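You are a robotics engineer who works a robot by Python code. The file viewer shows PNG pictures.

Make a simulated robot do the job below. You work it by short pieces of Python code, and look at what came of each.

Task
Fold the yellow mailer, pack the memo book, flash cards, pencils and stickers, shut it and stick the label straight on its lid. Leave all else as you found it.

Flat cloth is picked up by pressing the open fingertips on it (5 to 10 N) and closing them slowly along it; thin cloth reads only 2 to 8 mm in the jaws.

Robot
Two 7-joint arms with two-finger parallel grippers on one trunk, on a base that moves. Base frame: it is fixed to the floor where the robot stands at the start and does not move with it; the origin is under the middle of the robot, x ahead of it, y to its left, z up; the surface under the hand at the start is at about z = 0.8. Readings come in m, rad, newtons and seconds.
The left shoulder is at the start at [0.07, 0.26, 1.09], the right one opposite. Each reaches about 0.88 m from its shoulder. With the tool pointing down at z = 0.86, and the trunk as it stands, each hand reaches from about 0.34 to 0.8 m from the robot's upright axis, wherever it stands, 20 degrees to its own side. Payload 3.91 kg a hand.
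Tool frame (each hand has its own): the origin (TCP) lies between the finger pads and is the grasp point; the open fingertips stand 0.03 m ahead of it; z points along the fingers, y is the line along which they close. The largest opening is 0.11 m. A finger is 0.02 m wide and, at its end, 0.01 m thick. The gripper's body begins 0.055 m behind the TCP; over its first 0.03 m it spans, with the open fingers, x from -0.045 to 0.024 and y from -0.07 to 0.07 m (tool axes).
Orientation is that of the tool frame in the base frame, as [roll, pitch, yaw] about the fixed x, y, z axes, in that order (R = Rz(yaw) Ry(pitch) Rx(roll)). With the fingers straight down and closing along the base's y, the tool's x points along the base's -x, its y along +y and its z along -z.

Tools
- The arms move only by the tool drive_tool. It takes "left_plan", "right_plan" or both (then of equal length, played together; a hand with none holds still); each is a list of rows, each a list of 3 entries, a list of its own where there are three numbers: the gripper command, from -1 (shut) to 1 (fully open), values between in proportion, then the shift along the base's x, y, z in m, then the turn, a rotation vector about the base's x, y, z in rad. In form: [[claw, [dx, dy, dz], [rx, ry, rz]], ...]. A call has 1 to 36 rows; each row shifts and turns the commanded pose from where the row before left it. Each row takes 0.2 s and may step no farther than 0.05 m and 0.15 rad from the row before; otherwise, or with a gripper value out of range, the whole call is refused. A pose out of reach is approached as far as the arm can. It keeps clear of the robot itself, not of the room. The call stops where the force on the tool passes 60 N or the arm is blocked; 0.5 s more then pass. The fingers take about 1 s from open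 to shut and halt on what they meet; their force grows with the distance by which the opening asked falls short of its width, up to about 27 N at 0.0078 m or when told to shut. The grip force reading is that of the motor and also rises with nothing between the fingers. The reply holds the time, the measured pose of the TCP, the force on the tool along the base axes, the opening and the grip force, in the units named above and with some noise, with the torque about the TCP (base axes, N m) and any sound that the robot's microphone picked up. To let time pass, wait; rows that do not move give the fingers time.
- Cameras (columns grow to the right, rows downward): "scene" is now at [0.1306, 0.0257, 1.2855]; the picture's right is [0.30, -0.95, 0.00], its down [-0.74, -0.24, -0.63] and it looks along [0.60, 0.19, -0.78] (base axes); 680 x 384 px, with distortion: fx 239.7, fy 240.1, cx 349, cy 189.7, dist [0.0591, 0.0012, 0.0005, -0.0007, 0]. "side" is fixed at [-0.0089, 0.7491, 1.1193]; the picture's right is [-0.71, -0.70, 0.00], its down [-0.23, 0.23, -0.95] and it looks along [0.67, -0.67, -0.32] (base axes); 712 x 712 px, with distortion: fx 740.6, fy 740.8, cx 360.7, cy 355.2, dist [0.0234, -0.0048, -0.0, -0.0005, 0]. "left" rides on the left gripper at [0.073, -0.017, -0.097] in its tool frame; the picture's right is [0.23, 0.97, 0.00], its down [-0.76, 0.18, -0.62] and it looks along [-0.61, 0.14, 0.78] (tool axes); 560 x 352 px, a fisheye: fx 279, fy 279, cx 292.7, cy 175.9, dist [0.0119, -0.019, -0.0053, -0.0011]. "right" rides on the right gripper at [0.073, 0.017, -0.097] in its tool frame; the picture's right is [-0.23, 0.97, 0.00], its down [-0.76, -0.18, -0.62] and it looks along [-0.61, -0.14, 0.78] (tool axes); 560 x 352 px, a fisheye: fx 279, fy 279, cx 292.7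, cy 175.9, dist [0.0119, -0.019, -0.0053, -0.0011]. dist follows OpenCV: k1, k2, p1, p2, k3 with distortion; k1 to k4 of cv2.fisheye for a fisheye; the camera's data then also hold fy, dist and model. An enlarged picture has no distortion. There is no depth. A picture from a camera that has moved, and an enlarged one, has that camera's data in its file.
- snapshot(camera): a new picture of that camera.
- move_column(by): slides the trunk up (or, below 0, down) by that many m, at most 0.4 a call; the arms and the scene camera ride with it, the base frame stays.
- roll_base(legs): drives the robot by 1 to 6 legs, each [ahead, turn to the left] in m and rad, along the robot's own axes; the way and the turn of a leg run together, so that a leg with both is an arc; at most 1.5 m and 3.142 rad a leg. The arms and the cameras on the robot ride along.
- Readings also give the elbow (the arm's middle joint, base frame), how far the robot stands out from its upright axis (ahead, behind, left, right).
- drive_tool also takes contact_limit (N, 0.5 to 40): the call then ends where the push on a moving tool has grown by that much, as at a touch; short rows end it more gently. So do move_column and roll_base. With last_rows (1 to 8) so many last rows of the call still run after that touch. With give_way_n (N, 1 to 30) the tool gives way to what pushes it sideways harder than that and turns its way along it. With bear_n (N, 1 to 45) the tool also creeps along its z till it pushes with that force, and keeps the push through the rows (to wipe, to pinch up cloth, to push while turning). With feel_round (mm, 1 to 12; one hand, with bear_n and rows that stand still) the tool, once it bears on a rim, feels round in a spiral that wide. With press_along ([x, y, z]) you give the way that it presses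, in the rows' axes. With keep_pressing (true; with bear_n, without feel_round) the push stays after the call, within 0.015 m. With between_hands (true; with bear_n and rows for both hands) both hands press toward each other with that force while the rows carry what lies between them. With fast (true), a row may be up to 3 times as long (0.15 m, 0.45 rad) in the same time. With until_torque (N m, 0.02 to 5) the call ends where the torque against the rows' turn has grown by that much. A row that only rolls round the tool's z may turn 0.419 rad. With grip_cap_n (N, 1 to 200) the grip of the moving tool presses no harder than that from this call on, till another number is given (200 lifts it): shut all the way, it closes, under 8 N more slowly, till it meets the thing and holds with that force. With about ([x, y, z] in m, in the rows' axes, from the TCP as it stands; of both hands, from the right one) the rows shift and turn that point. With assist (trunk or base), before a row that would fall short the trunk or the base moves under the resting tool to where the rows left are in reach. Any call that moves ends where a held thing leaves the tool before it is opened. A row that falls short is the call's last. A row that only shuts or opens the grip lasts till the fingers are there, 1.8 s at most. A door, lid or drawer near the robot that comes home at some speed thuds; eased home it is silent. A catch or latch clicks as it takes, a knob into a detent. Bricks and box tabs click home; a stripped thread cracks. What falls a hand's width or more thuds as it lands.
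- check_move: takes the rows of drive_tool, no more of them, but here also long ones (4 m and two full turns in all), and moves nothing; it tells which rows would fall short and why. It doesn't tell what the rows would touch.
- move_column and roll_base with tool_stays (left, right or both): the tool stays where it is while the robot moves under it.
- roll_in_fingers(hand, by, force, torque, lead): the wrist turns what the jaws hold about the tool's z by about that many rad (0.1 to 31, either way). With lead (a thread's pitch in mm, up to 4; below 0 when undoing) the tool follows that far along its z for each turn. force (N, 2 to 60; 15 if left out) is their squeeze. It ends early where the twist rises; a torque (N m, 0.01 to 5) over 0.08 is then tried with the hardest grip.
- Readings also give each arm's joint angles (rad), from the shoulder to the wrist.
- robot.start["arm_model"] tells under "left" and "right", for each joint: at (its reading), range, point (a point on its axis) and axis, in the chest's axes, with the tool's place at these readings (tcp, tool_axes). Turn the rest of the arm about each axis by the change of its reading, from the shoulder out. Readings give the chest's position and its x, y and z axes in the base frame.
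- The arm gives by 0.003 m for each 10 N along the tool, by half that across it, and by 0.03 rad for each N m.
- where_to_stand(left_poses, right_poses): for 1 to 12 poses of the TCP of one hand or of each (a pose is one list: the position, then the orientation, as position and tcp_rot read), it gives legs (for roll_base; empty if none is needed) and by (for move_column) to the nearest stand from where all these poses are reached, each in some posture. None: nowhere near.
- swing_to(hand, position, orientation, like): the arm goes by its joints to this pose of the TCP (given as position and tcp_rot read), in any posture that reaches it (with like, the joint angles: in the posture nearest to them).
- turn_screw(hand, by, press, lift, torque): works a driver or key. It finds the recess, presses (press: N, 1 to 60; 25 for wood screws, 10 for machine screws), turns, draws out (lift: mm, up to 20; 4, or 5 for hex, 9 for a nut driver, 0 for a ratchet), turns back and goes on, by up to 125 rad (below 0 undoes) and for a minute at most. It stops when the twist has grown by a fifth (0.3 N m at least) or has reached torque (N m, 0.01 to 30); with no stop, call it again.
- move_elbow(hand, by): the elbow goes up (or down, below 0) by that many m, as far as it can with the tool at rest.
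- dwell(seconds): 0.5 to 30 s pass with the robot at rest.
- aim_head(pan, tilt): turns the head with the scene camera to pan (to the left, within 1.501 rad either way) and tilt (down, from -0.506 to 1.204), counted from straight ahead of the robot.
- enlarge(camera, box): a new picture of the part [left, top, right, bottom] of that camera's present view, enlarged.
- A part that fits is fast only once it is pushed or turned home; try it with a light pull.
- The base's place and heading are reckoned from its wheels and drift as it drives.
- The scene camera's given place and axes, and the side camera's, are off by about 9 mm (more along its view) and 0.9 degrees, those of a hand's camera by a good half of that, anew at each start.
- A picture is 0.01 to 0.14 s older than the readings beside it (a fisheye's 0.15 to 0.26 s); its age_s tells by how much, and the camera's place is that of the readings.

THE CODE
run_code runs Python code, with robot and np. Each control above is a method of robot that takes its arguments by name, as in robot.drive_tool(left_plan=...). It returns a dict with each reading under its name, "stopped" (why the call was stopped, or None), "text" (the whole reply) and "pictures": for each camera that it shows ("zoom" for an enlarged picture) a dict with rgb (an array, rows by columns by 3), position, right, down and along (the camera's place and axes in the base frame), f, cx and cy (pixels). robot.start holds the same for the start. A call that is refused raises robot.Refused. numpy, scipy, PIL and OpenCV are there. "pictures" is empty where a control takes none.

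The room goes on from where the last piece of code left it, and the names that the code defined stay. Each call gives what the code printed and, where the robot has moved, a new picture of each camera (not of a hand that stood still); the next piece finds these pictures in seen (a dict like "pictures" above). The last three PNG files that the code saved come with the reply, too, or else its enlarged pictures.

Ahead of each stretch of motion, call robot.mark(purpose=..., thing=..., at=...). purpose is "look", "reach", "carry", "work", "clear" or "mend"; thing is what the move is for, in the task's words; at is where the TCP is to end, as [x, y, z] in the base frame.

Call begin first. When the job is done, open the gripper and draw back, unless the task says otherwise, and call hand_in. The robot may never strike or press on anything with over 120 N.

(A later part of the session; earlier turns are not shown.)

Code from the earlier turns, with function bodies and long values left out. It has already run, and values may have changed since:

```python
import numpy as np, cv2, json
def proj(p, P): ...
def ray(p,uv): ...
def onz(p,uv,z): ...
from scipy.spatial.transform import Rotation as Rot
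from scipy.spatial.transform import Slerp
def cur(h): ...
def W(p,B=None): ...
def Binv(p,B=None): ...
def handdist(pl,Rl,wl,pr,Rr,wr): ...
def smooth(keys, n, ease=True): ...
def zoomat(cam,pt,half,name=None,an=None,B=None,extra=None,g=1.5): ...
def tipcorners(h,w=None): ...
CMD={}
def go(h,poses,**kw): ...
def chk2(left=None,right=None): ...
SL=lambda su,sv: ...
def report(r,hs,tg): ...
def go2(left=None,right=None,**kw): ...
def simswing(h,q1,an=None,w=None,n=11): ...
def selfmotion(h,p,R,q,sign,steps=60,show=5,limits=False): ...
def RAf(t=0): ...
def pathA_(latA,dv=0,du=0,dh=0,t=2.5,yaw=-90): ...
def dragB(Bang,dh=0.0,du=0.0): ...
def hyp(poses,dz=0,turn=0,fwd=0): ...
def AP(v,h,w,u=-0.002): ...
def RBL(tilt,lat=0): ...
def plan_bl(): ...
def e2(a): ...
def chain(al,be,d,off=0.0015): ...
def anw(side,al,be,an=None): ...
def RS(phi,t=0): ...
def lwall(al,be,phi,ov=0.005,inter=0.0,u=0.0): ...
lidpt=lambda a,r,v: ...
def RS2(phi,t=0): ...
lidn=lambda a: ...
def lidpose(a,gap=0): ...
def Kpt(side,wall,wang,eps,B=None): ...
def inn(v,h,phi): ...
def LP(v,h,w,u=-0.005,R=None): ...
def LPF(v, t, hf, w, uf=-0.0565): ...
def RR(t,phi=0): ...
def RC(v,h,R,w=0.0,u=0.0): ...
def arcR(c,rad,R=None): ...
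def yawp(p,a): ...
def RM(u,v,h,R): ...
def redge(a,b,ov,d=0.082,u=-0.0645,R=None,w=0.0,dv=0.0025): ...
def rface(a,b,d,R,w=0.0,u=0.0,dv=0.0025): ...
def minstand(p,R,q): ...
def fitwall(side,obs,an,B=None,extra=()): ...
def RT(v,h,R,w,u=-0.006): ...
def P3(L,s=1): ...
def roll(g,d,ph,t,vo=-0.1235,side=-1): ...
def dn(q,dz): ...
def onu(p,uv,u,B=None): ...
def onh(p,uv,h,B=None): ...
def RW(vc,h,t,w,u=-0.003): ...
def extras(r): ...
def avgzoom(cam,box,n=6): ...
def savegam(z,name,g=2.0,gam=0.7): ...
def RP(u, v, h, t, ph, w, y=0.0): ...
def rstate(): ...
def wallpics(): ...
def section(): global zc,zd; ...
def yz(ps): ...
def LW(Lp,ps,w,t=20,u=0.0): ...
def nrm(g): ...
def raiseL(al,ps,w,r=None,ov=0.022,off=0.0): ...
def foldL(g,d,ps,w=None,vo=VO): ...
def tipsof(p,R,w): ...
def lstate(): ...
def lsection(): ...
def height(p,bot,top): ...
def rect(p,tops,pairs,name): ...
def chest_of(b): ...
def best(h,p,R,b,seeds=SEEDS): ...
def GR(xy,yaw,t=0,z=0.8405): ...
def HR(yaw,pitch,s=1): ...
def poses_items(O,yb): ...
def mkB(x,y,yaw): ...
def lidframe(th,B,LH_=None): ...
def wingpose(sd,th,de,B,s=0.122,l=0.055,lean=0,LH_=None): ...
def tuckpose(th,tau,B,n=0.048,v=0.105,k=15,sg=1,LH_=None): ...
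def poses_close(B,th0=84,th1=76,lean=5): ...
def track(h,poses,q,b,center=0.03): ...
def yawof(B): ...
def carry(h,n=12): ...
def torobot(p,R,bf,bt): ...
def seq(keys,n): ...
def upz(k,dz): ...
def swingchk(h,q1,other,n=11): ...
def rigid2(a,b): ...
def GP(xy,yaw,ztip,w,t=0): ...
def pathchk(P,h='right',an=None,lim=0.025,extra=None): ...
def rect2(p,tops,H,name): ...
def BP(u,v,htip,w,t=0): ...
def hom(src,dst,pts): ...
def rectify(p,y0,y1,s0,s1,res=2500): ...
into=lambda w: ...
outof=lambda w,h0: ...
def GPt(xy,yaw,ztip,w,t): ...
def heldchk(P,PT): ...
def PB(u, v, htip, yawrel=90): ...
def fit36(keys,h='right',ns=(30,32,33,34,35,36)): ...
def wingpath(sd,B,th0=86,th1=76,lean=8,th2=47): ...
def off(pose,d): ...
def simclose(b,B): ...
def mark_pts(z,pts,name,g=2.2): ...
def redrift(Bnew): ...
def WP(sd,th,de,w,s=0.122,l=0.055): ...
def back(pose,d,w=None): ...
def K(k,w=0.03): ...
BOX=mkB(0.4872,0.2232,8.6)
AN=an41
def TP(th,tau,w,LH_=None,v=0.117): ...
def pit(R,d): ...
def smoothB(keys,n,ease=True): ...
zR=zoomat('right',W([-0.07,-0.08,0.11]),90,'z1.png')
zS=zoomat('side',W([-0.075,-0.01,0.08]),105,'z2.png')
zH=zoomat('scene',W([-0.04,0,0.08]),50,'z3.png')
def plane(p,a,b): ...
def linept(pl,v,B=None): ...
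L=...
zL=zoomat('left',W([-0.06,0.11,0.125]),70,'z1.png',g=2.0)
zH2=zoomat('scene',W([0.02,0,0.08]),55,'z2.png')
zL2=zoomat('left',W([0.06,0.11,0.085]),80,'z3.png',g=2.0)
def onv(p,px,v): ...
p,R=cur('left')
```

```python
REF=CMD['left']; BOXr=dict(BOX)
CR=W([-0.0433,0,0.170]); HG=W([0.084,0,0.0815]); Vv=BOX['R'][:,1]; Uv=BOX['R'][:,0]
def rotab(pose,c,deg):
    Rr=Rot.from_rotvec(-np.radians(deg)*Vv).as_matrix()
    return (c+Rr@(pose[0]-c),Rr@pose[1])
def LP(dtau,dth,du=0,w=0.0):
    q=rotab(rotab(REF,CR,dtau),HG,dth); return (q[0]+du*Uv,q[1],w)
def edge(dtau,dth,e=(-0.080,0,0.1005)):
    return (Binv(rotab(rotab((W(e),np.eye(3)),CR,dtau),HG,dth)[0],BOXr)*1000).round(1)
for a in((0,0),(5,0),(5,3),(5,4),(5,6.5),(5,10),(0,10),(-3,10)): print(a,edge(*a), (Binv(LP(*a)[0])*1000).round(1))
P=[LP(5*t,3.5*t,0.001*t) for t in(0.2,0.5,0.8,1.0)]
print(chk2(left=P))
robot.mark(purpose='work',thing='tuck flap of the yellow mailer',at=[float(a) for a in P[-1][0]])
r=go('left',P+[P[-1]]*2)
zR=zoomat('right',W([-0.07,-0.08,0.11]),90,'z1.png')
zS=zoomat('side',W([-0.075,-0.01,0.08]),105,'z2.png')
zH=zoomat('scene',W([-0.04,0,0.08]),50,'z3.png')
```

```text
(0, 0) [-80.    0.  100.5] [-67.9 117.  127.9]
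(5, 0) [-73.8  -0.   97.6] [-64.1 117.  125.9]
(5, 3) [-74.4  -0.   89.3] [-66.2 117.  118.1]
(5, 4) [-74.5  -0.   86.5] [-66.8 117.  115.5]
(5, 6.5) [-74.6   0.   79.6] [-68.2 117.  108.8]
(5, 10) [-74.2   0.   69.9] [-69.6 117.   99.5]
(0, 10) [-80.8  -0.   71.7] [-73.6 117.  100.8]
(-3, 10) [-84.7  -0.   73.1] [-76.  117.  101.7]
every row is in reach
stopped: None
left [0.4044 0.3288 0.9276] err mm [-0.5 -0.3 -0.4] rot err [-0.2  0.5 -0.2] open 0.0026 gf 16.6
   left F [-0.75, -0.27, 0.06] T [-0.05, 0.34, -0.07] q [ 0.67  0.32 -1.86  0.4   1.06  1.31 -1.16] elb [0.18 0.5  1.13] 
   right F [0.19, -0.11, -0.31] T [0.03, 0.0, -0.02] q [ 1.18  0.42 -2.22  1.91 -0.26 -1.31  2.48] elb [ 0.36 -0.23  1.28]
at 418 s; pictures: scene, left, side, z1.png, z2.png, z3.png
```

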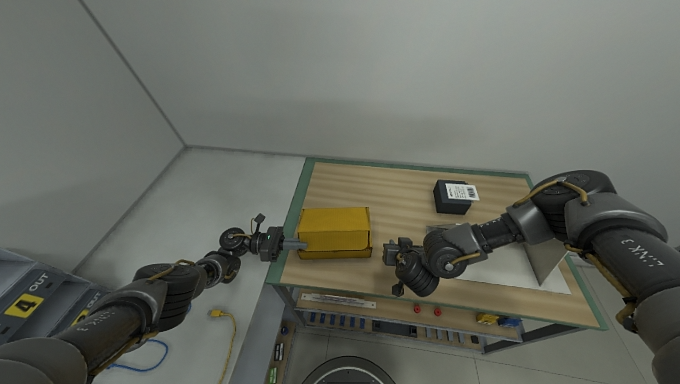

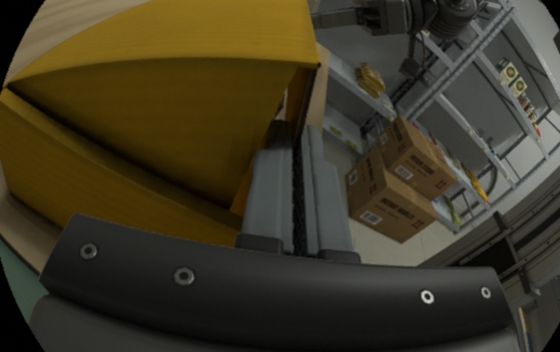

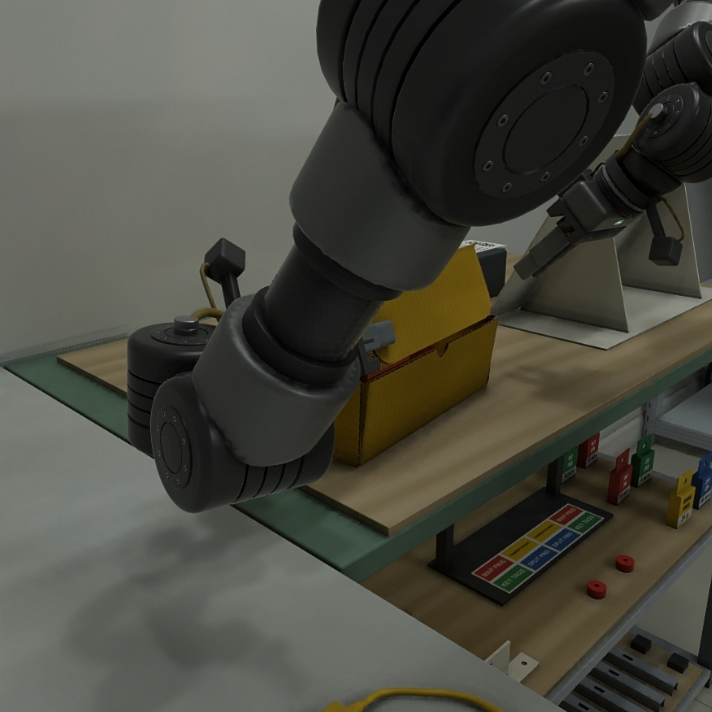

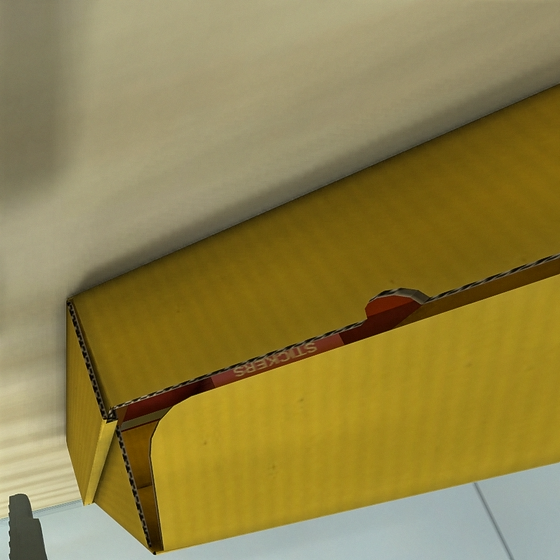

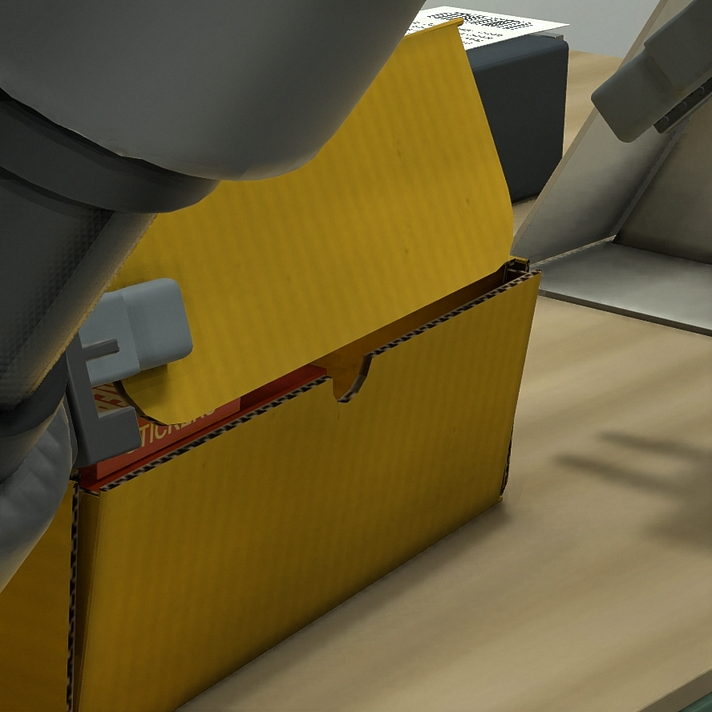

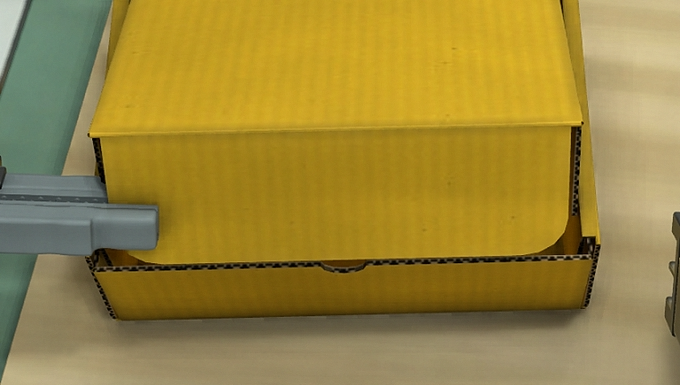

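```python
zLa=zL
zL=zoomat('left',W([-0.057,0.11,0.115]),50,'z1.png',g=2.4)
zLb=zoomat('left',W([-0.05,0.11,0.125]),110,'z2.png',g=2.2)
zH2b=zoomat('scene',W([0.02,0,0.08]),55,'z3.png')
L={'tuck':[(zH,(145,264),(520,254)),(zS,(190,422),(490,270)),(zR,(195,395),(559,276))],
   'wall':[(zH,(100,272),(590,260)),(zS,(100,494),(540,274)),(zR,(118,405),(559,255))],
   'foot':[(zH,(118,319),(583,309)),(zS,(182,709),(501,499)),(zR,(76,294),(559,84))],
   'crease':[(zH,(92,136),(580,124)),(zS,(410,35),(460,21)),(zR,(165,550),(559,467))]}
for k,l in L.items():
    pl=[plane(*a) for a in l]
    for nm,sel in(('H+S',[0,1]),('H+R',[0,2])):
        print(k,nm,[(linept([pl[i] for i in sel],v)[0]*1000).round(1).tolist() for v in(0.09,0,-0.09)])
```

```text
tuck H+S [[-74.6, 90.0, 85.8], [-76.8, 0.0, 87.4], [-79.0, -90.0, 89.1]]
tuck H+R [[-75.4, 90.0, 87.5], [-77.5, 0.0, 89.0], [-79.6, -90.0, 90.4]]
wall H+S [[-74.6, 90.0, 78.4], [-76.3, 0.0, 78.5], [-78.0, -90.0, 78.7]]
wall H+R [[-74.5, 90.0, 78.2], [-77.2, 0.0, 80.4], [-79.9, -90.0, 82.5]]
foot H+S [[-59.3, 90.0, -10.1], [-62.6, -0.0, -7.2], [-65.9, -90.0, -4.4]]
foot H+R [[-57.3, 90.0, -14.7], [-62.1, -0.0, -8.3], [-67.0, -90.0, -1.9]]
crease H+S [[-49.4, 90.0, 164.0], [-49.6, -0.0, 161.9], [-49.8, -90.0, 159.8]]
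crease H+R [[-49.3, 90.0, 163.7], [-49.8, 0.0, 162.3], [-50.4, -90.0, 160.9]]
at 418 s; pictures: z1.png, z2.png, z3.png
```

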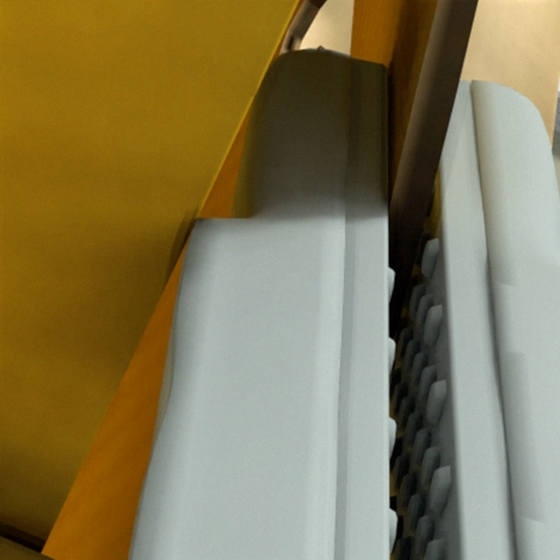

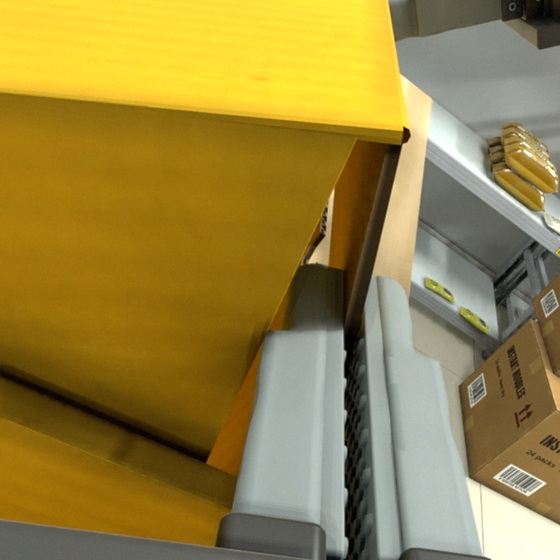

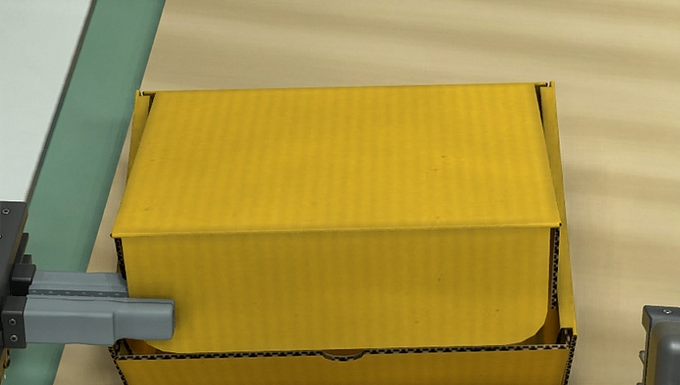

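```python
ts=np.linspace(0,1,9)[1:]; ts=0.45*ts+0.55*(0.5-0.5*np.cos(np.pi*ts))
P=[LP(5-46*t,3.5-1.5*t,0.001) for t in ts]
e=P[-1]; e2=(e[0]+0.0065*Vv,e[1])
P+=[(e[0],e[1],0.011),(e2[0],e2[1],0.011),(e2[0],e2[1],0.011),(e2[0],e2[1],0.0)]
print(chk2(left=P))
robot.mark(purpose='mend',thing='tuck flap of the yellow mailer',at=[float(a) for a in e2[0]])
r=go('left',P,grip_cap_n=20)
zL=zoomat('left',e2[0]+0.01*e2[1][:,2],80,'z1.png',g=2.2)
zS=zoomat('side',W([-0.06,0,0.1]),150,'z2.png')
zH=zoomat('scene',W([-0.02,0,0.08]),62,'z3.png')
```

```text
every row is in reach
stopped: None
left [0.3771 0.3306 0.9605] err mm [-1.7 -1.1  1.1] rot err [-0.  -0.1  0.1] open 0.0019 gf 27.3
   left F [-1.1, -0.18, 1.48] T [0.03, -0.17, 0.02] q [ 0.81  0.49 -2.15  0.8   1.11  1.06 -0.41] elb [0.19 0.56 1.18] 
   right F [0.02, -0.24, 0.11] T [0.02, -0.02, 0.03] q [ 1.18  0.42 -2.22  1.91 -0.26 -1.31  2.48] elb [ 0.36 -0.23  1.28]
at 422 s; pictures: scene, left, side, z1.png, z2.png, z3.png
```

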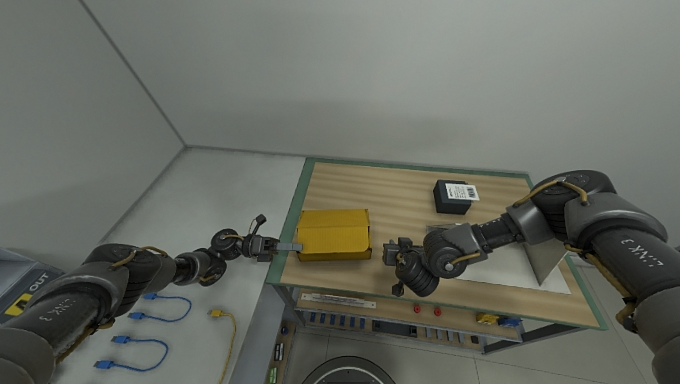

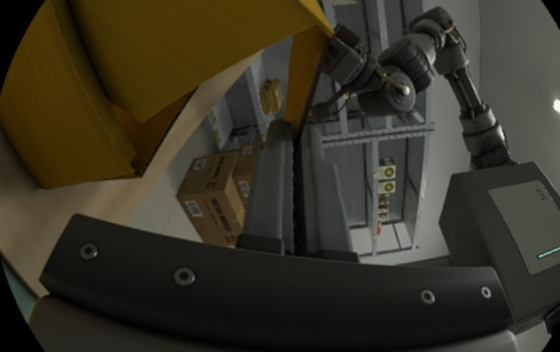

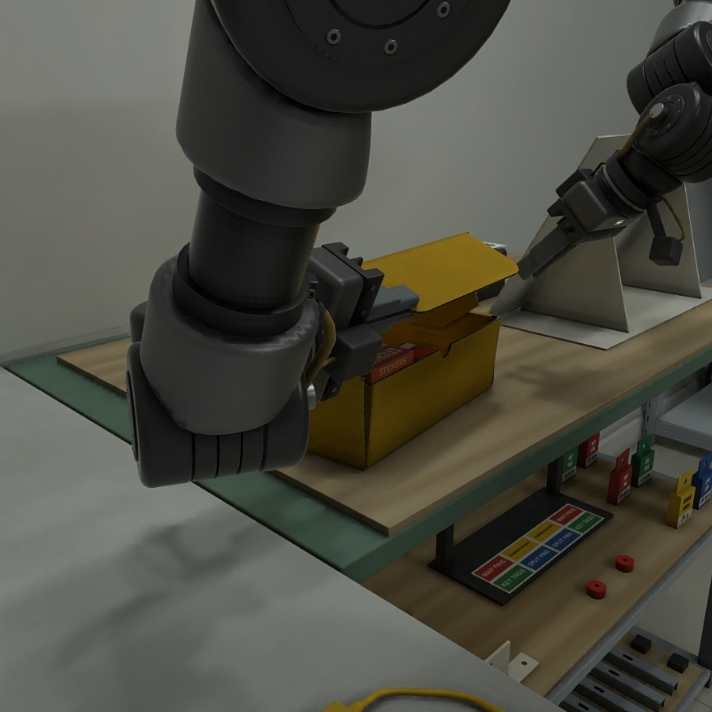

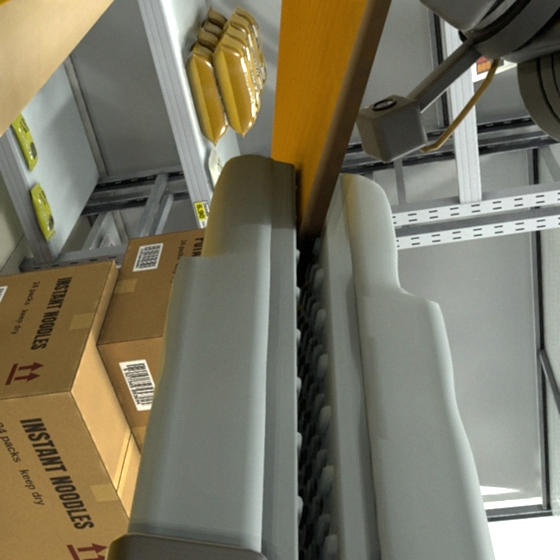

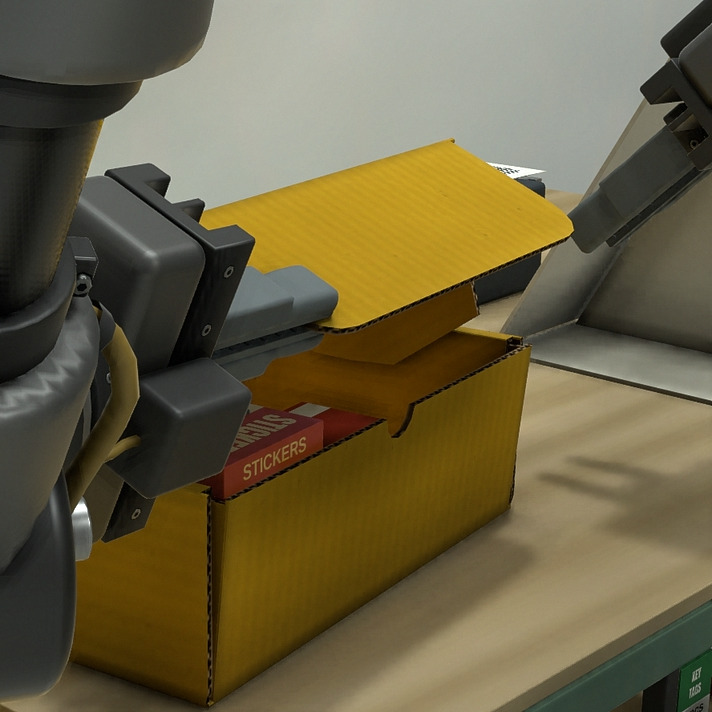

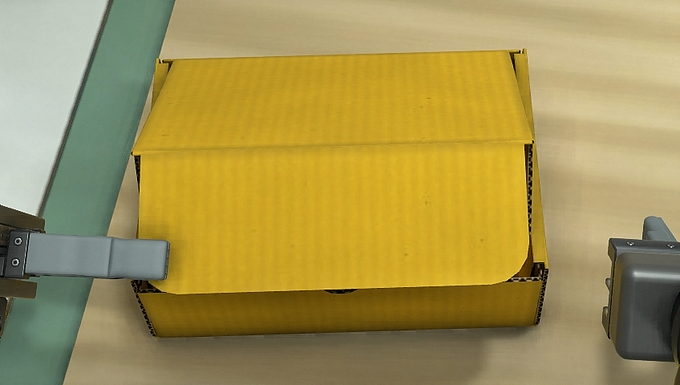

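```python
L={'tuck':[(zH,(170,294),(510,281)),(zS,(352,328),(570,234))],
   'wall':[(zH,(146,293),(540,281)),(zS,(220,503),(529,349))],
   'foot':[(zH,(158,336),(535,325)),(zS,(218,703),(512,508))],
   'crease':[(zH,(135,153),(533,143)),(zS,(205,209),(453,141))]}
for k,l in L.items():
    pl=[plane(*a) for a in l]
    print(k,[(linept(pl,v)[0]*1000).round(1).tolist() for v in(0.10,0,-0.10)])
for nm,px in(('hingeL',(172,60)),('hingeR',(513,52)),('backL',(156,61)),('backR',(526,51)),('frontL',(131,282)),('frontR',(548,266))):
    print(nm,(Binv(onz(zH,px,0.8112+0.082))*1000).round(1))
print((Binv(tipcorners('left'))*1000).round(1))
print(proj(zH,tipcorners('left')).round(0).tolist(), proj(zS,tipcorners('left')).round(0).tolist())
zLc=zoomat('left',e2[0]+0.01*e2[1][:,2]+0.03*e2[1][:,0],120,'z1.png',g=2.2)
```

```text
tuck [[-109.1, 100.0, 140.3], [-109.6, 0.0, 140.6], [-110.0, -100.0, 140.8]]
wall [[-79.2, 100.0, 79.7], [-80.0, 0.0, 78.8], [-80.8, -100.0, 77.9]]
foot [[-67.0, 100.0, -9.8], [-69.1, -0.0, -8.4], [-71.1, -100.0, -7.1]]
crease [[-39.7, 100.0, 173.1], [-40.5, -0.0, 172.1], [-41.3, -100.0, 171.2]]
hingeL [ 87.1 111.5  82. ]
hingeR [  84.  -118.4   82. ]
backL [ 86.8 122.1  82. ]
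backR [  84.4 -127.3   82. ]
frontL [-72.7 124.4  82. ]
frontR [ -73.5 -124.7   82. ]
[[ -86.3   91.9  153.1]
 [ -90.3   91.9  162.3]
 [-104.7   93.6  145.3]
 [-108.6   93.6  154.5]
 [ -85.6   91.9  151.3]
 [ -81.7   91.9  142.1]
 [-103.9   93.6  143.5]
 [-100.    93.6  134.3]]
[[168.0, 245.0], [165.0, 244.0], [164.0, 282.0], [161.0, 282.0], [168.0, 245.0], [171.0, 246.0], [165.0, 283.0], [168.0, 283.0]] [[290.0, 286.0], [300.0, 262.0], [331.0, 317.0], [342.0, 293.0], [288.0, 291.0], [279.0, 314.0], [329.0, 321.0], [319.0, 345.0]]
at 422 s; pictures: z1.png
```

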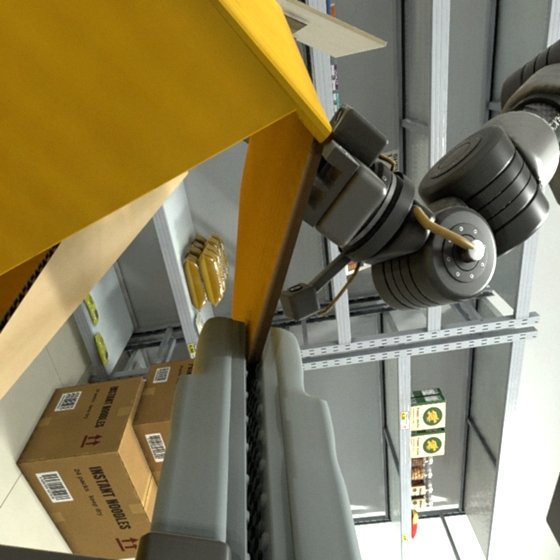

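```python
BOX=mkB(*(W([0.0055,0,0],BOXr)[:2]),8.6-0.6)
print(BOX, Binv(W([-0.0417,0,0.1735],BOXr)), Binv(W([0.084,0,0.083],BOXr)))
LID=0.156; LH=np.array([0.0785,0.0815]); 
an=dict(AN); an.update(dR=91,lid=90-35.7-1,B=91,tk=60,F=85)
def lidgap(p,R,c=(-0.0417,0.1735),hg=(0.084,0.083)):
    X=Binv(np.array([[x,y,0.03] for x in(.01,-.01) for y in(.01,-.01)])@R.T+p,BOXr)
    d=np.array(c)-hg; n=np.array([d[1],-d[0]]); n/=np.linalg.norm(n)
    return ((X[:,[0,2]]-hg)@n).min()
pr,Rr=CMD['right']
for t in(0,10,20,30):
  for yw in(10,25,40):
    g=GP(W([-0.022,-0.035,0],BOXr)[:2],8+yw,0.8112+0.16,0.0,t); g=(g[0]+[0,0,(0.001-lidgap(g[0],g[1]))/np.cos(np.radians(35.7))],g[1],0.0)
    Rm=Slerp([0,1],Rot.from_matrix([Rr,g[1]]))
    keys=[(pr,Rr,0.018),(W([-0.085,-0.19,0.205],BOXr),Rm(0.3).as_matrix(),0.01),(W([-0.05,-0.11,0.24],BOXr),Rm(0.75).as_matrix(),0.0),(g[0]+[0,0,0.025],g[1],0.0),g]
    P=smooth(keys,18)
    g2=(g[0]-[0,0,0.075],g[1],0.0)
    print(t,yw,chk2(right=P+smooth([g,g2],4))[:150]); pathchk(P,'right',an,lim=0.012)
```

```text
{'O': array([0.4926, 0.224 , 0.8112]), 'R': array([[ 0.9903, -0.1392,  0.    ],
       [ 0.1392,  0.9903,  0.    ],
       [ 0.    ,  0.    ,  1.    ]])} [-0.0472 -0.0005  0.1735] [0.0785 0.0008 0.083 ]
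0 10 every row is in reach
arm-stand,hand-stand,joint margin,err [0.15  0.064 0.009 0.   ] q [ 1.34 -0.13 -1.75  0.96 -1.32 -0.1   2.47] elb [ 0.38 -0.02  1.34] {'f+:lid': (4, 17), 'f+:tk': (9, 17), 'f-:lid': (5, 17), 'f-:tk': (11, 17)}
0 25 every row is in reach
arm-stand,hand-stand,joint margin,err [0.15  0.064 0.011 0.   ] q [ 1.35 -0.13 -1.77  0.97 -1.31 -0.08  2.22] elb [ 0.38 -0.02  1.34] {'f+:lid': (4, 17), 'f+:tk': (7, 17), 'f-:lid': (6, 17), 'f-:tk': (11, 17)}
0 40 every row is in reach
arm-stand,hand-stand,joint margin,err [0.15  0.064 0.027 0.   ] q [ 1.36 -0.13 -1.78  0.98 -1.3  -0.07  1.96] elb [ 0.38 -0.02  1.34] {'f+:lid': (4, 17), 'f+:tk': (6, 17), 'f-:lid': (8, 17)}
10 10 every row is in reach
arm-stand,hand-stand,joint margin,err [0.15  0.064 0.003 0.   ] q [ 1.28 -0.04 -1.68  1.15 -1.27 -0.37  2.53] elb [ 0.38 -0.05  1.32] {'f+:lid': (4, 17), 'f-:lid': (5, 17)}
10 25 every row is in reach
arm-stand,hand-stand,joint margin,err [0.15  0.064 0.016 0.   ] q [ 1.28 -0.02 -1.66  1.18 -1.24 -0.35  2.25] elb [ 0.38 -0.06  1.32] {'f+:lid': (4, 17), 'f-:lid': (6, 17)}
10 40 every row is in reach
arm-stand,hand-stand,joint margin,err [0.151 0.064 0.099 0.   ] q [ 1.29  0.   -1.66  1.19 -1.21 -0.3   1.98] elb [ 0.38 -0.07  1.32] {'f+:lid': (4, 17), 'f-:lid': (8, 17)}
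20 10 every row is in reach
arm-stand,hand-stand,joint margin,err [0.151 0.064 0.006 0.   ] q [ 1.22  0.03 -1.62  1.35 -1.24 -0.63  2.59] elb [ 0.38 -0.08  1.3 ] {'f+:lid': (4, 17), 'f-:lid': (5, 17)}
20 25 every row is in reach
arm-stand,hand-stand,joint margin,err [0.151 0.064 0.022 0.   ] q [ 1.18  0.09 -1.54  1.39 -1.19 -0.62  2.24] elb [ 0.38 -0.1   1.28] {'f+:lid': (4, 17), 'f-:lid': (6, 17)}
20 40 every row is in reach
arm-stand,hand-stand,joint margin,err [0.151 0.063 0.231 0.   ] q [ 1.21  0.13 -1.59  1.4  -1.1  -0.5   1.96] elb [ 0.38 -0.12  1.29] {'f+:lid': (4, 17), 'f+:tk': (12, 17), 'f-:lid': (8, 17)}
30 10 every row is in reach
arm-stand,hand-stand,joint margin,err [0.151 0.064 0.017 0.   ] q [ 0.54  0.   -0.73  1.55 -0.88 -1.45  1.43] elb [ 0.24 -0.09  1.11] {'f+:lid': (4, 17), 'f+:tk': (11, 17), 'f-:lid': (5, 17)}
30 25 every row is in reach
arm-stand,hand-stand,joint margin,err [0.151 0.063 0.131 0.   ] q [ 1.05  0.18 -1.45  1.55 -1.06 -0.86  2.1 ] elb [ 0.36 -0.14  1.24] {'f+:lid': (4, 17), 'f+:tk': (11, 17), 'f-:lid': (6, 17)}
30 40 every row is in reach
arm-stand,hand-stand,joint margin,err [0.151 0.063 0.424 0.   ] q [ 1.14  0.24 -1.58  1.57 -0.89 -0.65  1.86] elb [ 0.37 -0.16  1.27] {'f+:lid': (4, 17), 'f+:tk': (10, 17), 'f-:lid': (8, 17)}
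at 422 s; pictures: scene, side
```

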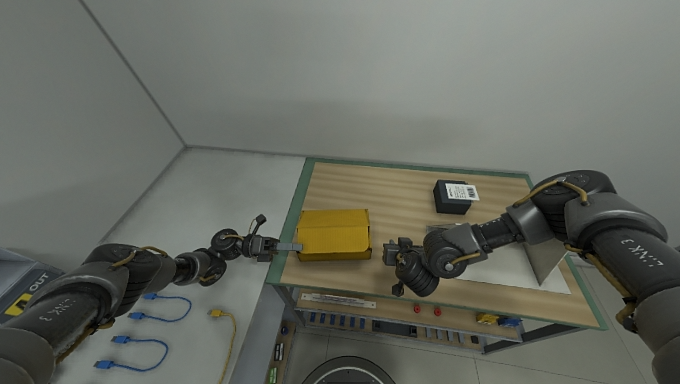

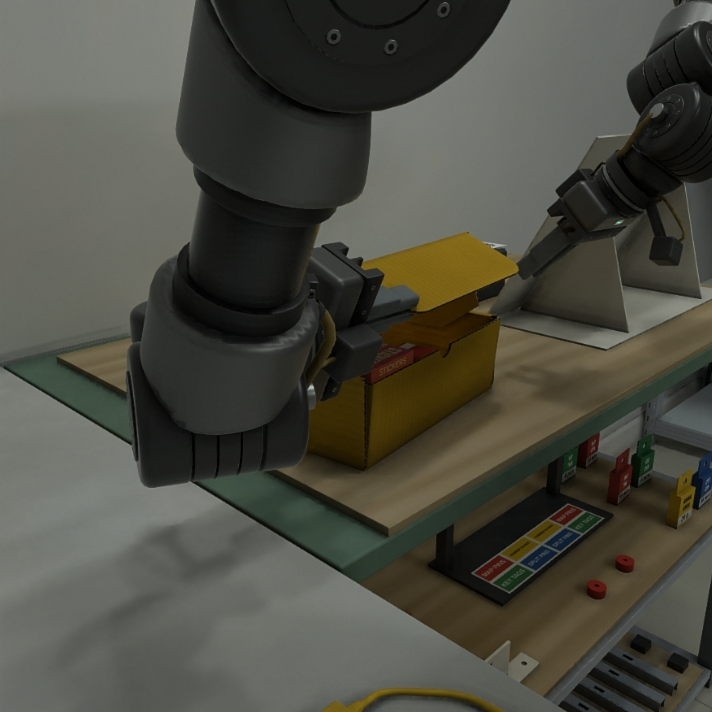

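```python
t,yw=16,42
g=GP(W([-0.022,-0.035,0],BOXr)[:2],8+yw,0.8112+0.16,0.0,t); g=(g[0]+[0,0,(0.001-lidgap(g[0],g[1]))/np.cos(np.radians(35.7))],g[1],0.0)
Rm=Slerp([0,1],Rot.from_matrix([Rr,g[1]]))
keys=[(pr,Rr,0.018),(W([-0.088,-0.18,0.20],BOXr),Rm(0.25).as_matrix(),0.01),(W([-0.055,-0.11,0.238],BOXr),Rm(0.68).as_matrix(),0.0),(g[0]+[0,0,0.025],g[1],0.0),g]
PR=smooth(keys,18)
pathchk(PR,'right',an,lim=0.02)
REF=CMD['left']; CR=W([-0.0408,0,0.1725],BOXr); HG=W([0.084,0,0.0815],BOXr)
PLf=[LP(12*min(1,(i+1)/8),0) for i in range(len(PR))]
print(chk2(left=PLf,right=PR), min(handdist(a[0],a[1],0.003,*b) for a,b in zip(PLf,PR)))
robot.mark(purpose='reach',thing='lid of the yellow mailer',at=[float(a) for a in g[0]])
r=go2(left=PLf+[PLf[-1]]*2,right=PR+[PR[-1]]*2)
zS=zoomat('side',g[0]+0.03*g[1][:,2],70,'z1.png')
zH=zoomat('scene',W([-0.02,0,0.08]),62,'z2.png')
```

```text
arm-stand,hand-stand,joint margin,err [0.151 0.067 0.117 0.   ] q [ 1.22  0.09 -1.58  1.32 -1.17 -0.43  1.92] elb [ 0.38 -0.1   1.3 ] {'f+:lid': (4, 17), 'f+:tk': (12, 17), 'f-:lid': (8, 17), 'f-:tk': (19, 17)}
every row is in reach 0.1275268056324655
stopped: None
left [0.3835 0.3308 0.9501] err mm [-1.4 -1.8  0.6] rot err [-0.2  0.1 -0.3] open 0.0024 gf 16.9
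right [0.4724 0.1851 1.0053] err mm [ 0.9 -1.2 -2.8] rot err [ 0.1 -0.3  0.1] open 0.0002 gf 21.0
   left F [-1.43, -0.52, 0.81] T [0.05, 0.02, -0.02] q [ 0.76  0.44 -2.07  0.67  1.13  1.14 -0.55] elb [0.18 0.54 1.16] 
   right F [0.24, -0.44, 0.65] T [0.02, 0.03, -0.04] q [ 1.24  0.09 -1.62  1.34 -1.14 -0.42  1.95] elb [ 0.38 -0.1   1.3 ]
at 426 s; pictures: scene, right, left, side, z1.png, z2.png
```

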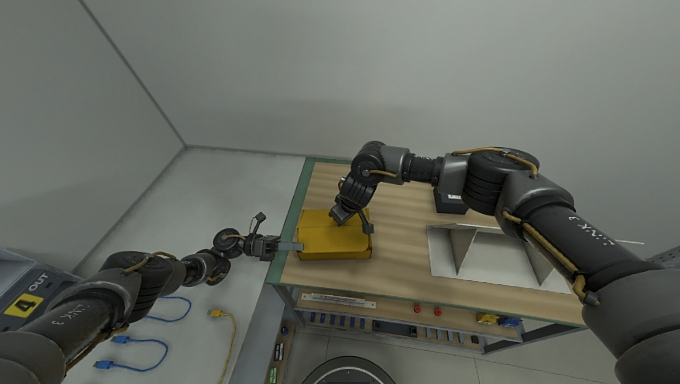

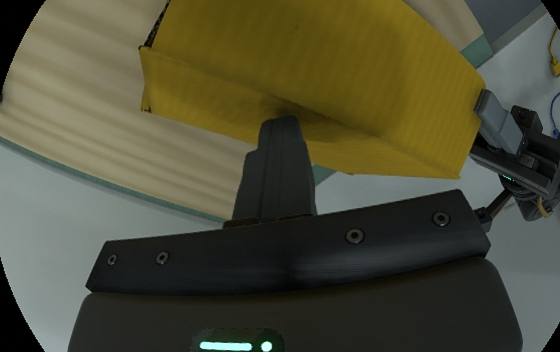

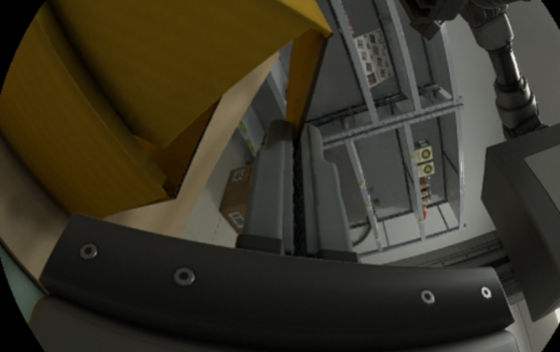

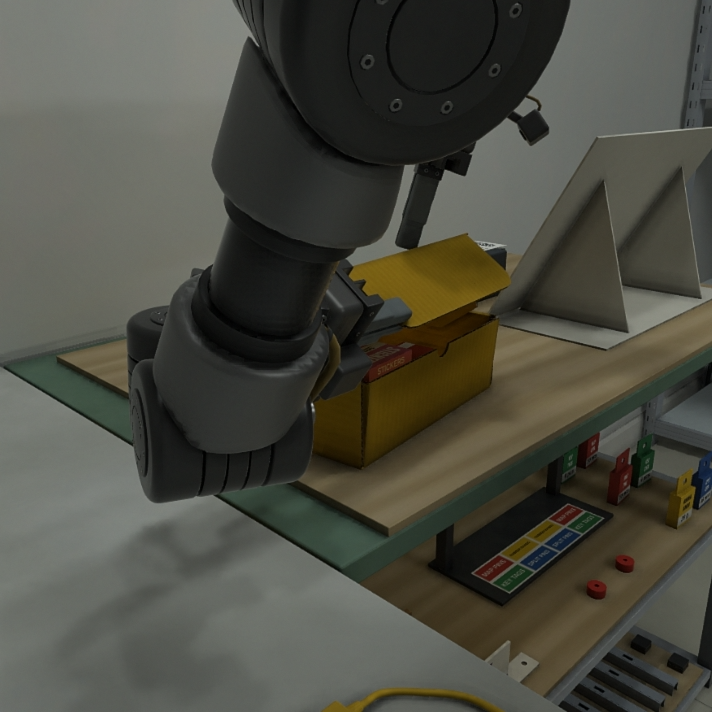

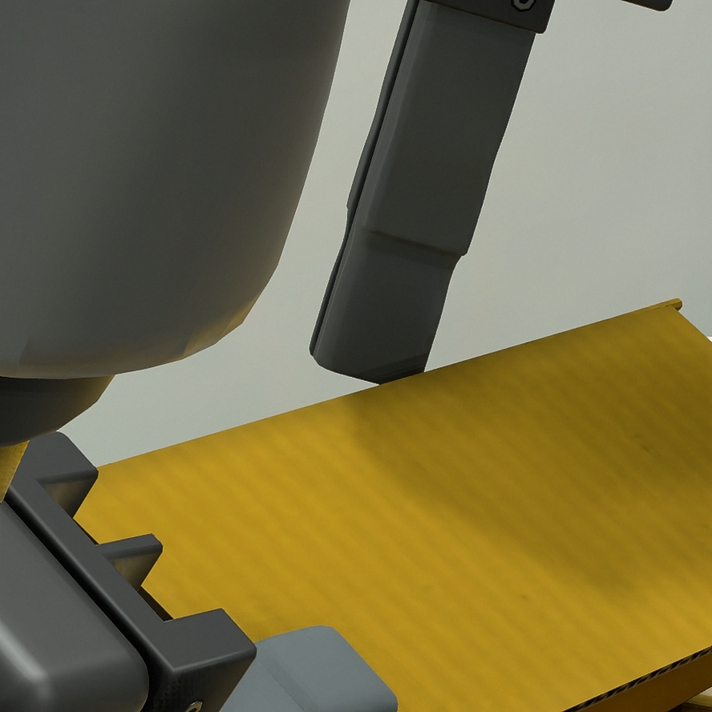

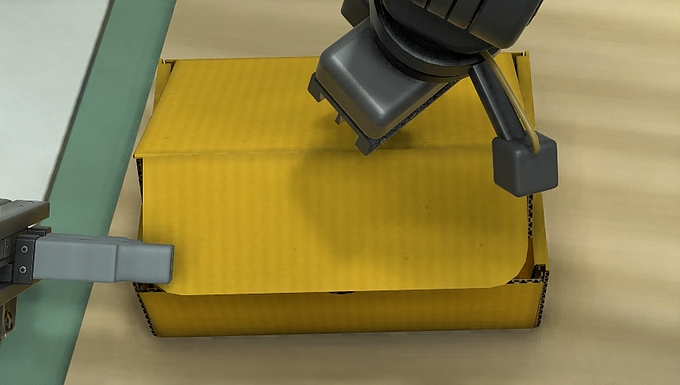

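```python
pl,Rl=CMD['left']; md=Rl[:,0]*np.cos(np.radians(5))-Rl[:,2]*np.sin(np.radians(5))
pl2=pl+0.0105*md
robot.mark(purpose='mend',thing='tuck flap of the yellow mailer',at=[float(a) for a in pl2])
r=go('left',[(pl,Rl,0.012),(pl+0.005*md,Rl,0.012),(pl2,Rl,0.012)])
zL=zoomat('left',pl2+0.01*Rl[:,2]+0.025*Rl[:,0],110,'z1.png',g=2.2)
zS=zoomat('side',W([-0.06,0,0.1],BOXr),150,'z2.png',extra=None)
zH=zoomat('scene',W([-0.02,0,0.08],BOXr),62,'z3.png')
```

```text
stopped: None
left [0.3935 0.3318 0.9559] err mm [ 0.1 -2.1  0.3] rot err [-0.3  0.1 -0.3] open 0.0124 gf 0.6
   left F [-2.0, -0.8, 1.1] T [-0.05, 0.02, -0.05] q [ 0.77  0.44 -2.06  0.67  1.12  1.15 -0.54] elb [0.19 0.55 1.16] 
   right F [0.2, 0.4, 0.5] T [-0.04, -0.01, 0.01] q [ 1.24  0.09 -1.62  1.34 -1.14 -0.42  1.95] elb [ 0.39 -0.1   1.3 ]
at 427 s; pictures: scene, left, side, z1.png, z2.png, z3.png
```

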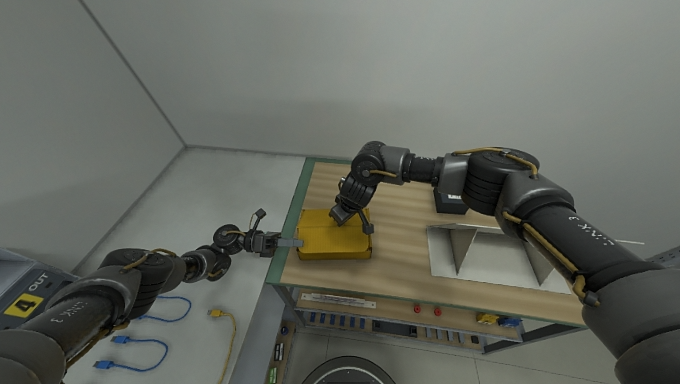

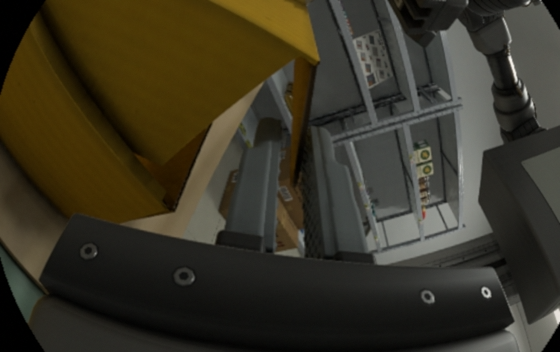

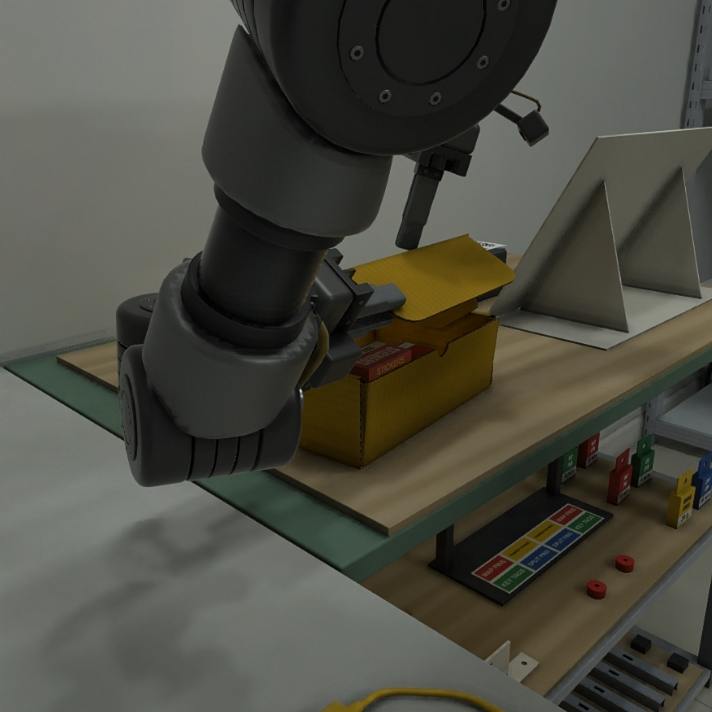

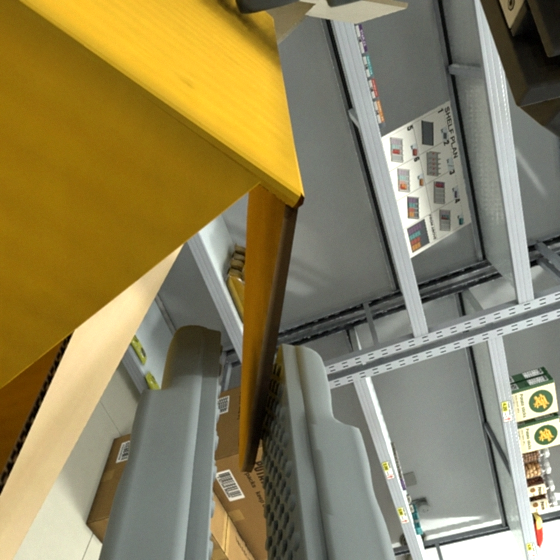

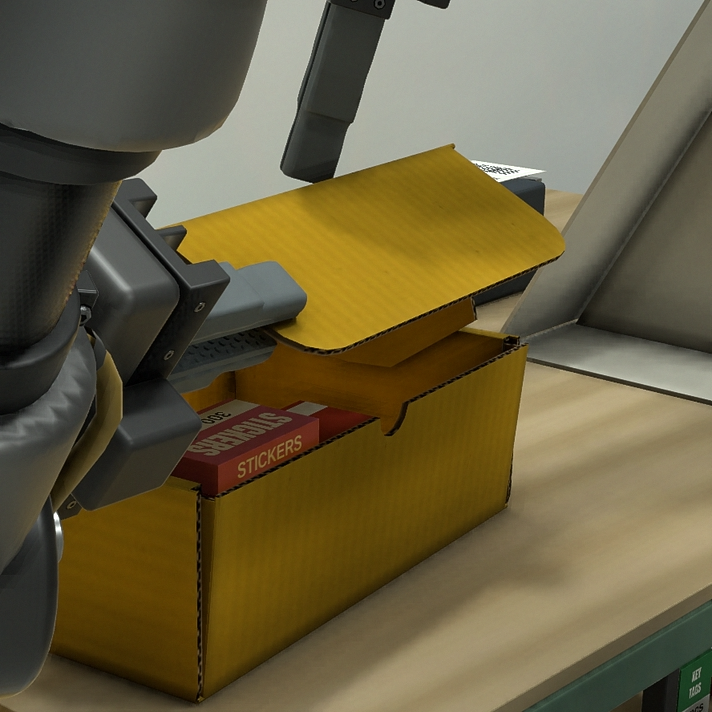

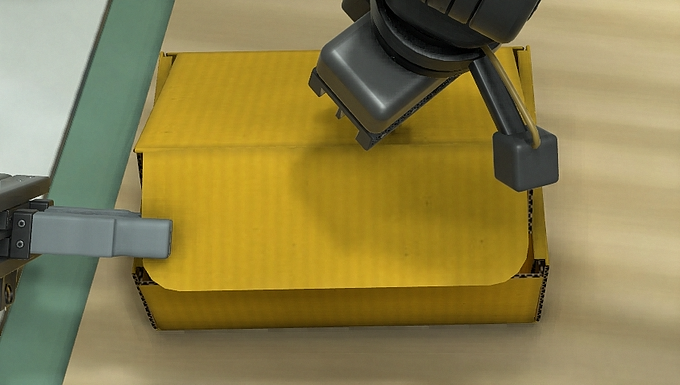

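```python
def lp(l,vs=(0.10,0,-0.10)):
    pl_=[plane(*a) for a in l]; out=[]
    for v in vs:
        Vv_=BOXr['R'][:,1]; A=np.array([p[0] for p in pl_]+[Vv_]); b=np.array([p[1] for p in pl_]+[Vv_@BOXr['O']+v])
        out.append((Binv(np.linalg.lstsq(A,b,rcond=None)[0],BOXr)*1000).round(1).tolist())
    return out
print('tuck',lp([(zH,(172,291),(505,281)),(zS,(335,349),(560,257))]))
print('crease',lp([(zH,(137,151),(480,143)),(zS,(180,226),(453,146))]))
print('foot',lp([(zH,(158,330),(535,322)),(zS,(208,697),(508,507))]))
for nm,px in(('hingeL',(175,54)),('hingeR',(513,47)),('backL',(160,54)),('backR',(528,46)),('frontL',(133,272)),('frontR',(549,261))):
    print(nm,(Binv(onz(zH,px,0.8112+0.082),BOXr)*1000).round(1))
print((Binv(tipcorners('left'),BOXr)*1000).round(1))
print(proj(zH,tipcorners('left')).round(0).tolist())
p,R=cur('left')
for v in(0.110,0.113):
    d=ray(zL,(299,201)); c=zL['position']; X=c+d*((Vv@BOXr['O']+v-Vv@c)/(Vv@d)); print(v,(Binv(X,BOXr)*1000).round(1),(R.T@(X-p)*1000).round(1))
```

```text
tuck [[-104.1, 100.0, 132.7], [-104.5, -0.0, 131.1], [-105.0, -100.0, 129.4]]
crease [[-35.8, 100.0, 167.9], [-37.5, 0.0, 168.0], [-39.1, -100.0, 168.0]]
foot [[-65.0, 100.0, -6.4], [-67.4, 0.0, -6.2], [-69.7, -100.0, -6.0]]
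hingeL [ 91.2 109.6  82. ]
hingeR [  87.4 -118.6   82. ]
backL [ 91.6 119.7  82. ]
backR [  87.8 -128.8   82. ]
frontL [-66.8 123.6  82. ]
frontR [ -70.7 -125.4   82. ]
[[-74.1  90.7 154.1]
 [-79.8  90.7 162.3]
 [-90.4  92.5 142.7]
 [-96.2  92.5 150.9]
 [-67.   90.6 144. ]
 [-61.3  90.5 135.8]
 [-83.3  92.4 132.6]
 [-77.6  92.3 124.4]]
[[172.0, 223.0], [169.0, 225.0], [169.0, 260.0], [166.0, 263.0], [175.0, 220.0], [178.0, 218.0], [173.0, 256.0], [175.0, 254.0]]
0.11 [-39.  110.  169.6] [45.8 -1.   7.3]
0.113 [-37.9 113.  169.8] [46.5 -1.5  4.2]
at 427 s; pictures: none, as the robot has not moved
```

```python
REF=CMD['left']; CR=W([-0.0385,0,0.1697],BOXr); HG=W([0.0885,0,0.0815],BOXr); RREF=CMD['right']
def RP(dth,dz=0):
    tip=RREF[0]+0.03*RREF[1][:,2]; q=rotab((tip,np.eye(3)),HG,dth)[0]
    return (RREF[0]+q-tip+[0,0,dz],RREF[1],0.0)
ts=np.linspace(0,1,9)[1:]; ts=0.45*ts+0.55*(0.5-0.5*np.cos(np.pi*ts))
PLf=[LP(0,0)]+[LP(33*t,3.3*t) for t in ts]; PRt=[RP(0)]+[RP(3.3*t,0.001*t) for t in ts]
print(chk2(left=PLf,right=PRt))
robot.mark(purpose='work',thing='tuck flap of the yellow mailer',at=[float(a) for a in PLf[-1][0]])
r=go2(left=PLf+[PLf[-1]]*2,right=PRt+[PRt[-1]]*2)
zL=zoomat('left',W([-0.055,0.11,0.115],BOXr),60,'z1.png',g=2.4)
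zS=zoomat('side',W([-0.075,-0.01,0.08],BOXr),105,'z2.png')
zH=zoomat('scene',W([-0.04,0,0.08],BOXr),50,'z3.png')
```

```text
every row is in reach
stopped: None
left [0.4105 0.3346 0.9313] err mm [-0.2 -1.9  0.6] rot err [-0.3  0.3 -0.1] open 0.0021 gf 16.6
right [0.4678 0.186  1.0024] err mm [ 1.   0.4 -0.6] rot err [ 0.2 -0.2  0.2] open 0.0002 gf 20.8
   left F [-0.76, 0.66, 0.93] T [0.04, 0.13, -0.06] q [ 0.67  0.33 -1.82  0.38  1.03  1.35 -1.18] elb [0.18 0.5  1.14] 
   right F [-0.15, -0.24, 0.13] T [0.0, 0.0, -0.01] q [ 1.23  0.09 -1.63  1.35 -1.13 -0.43  1.95] elb [ 0.38 -0.1   1.3 ]
at 430 s; pictures: scene, right, left, side, z1.png, z2.png, z3.png
```

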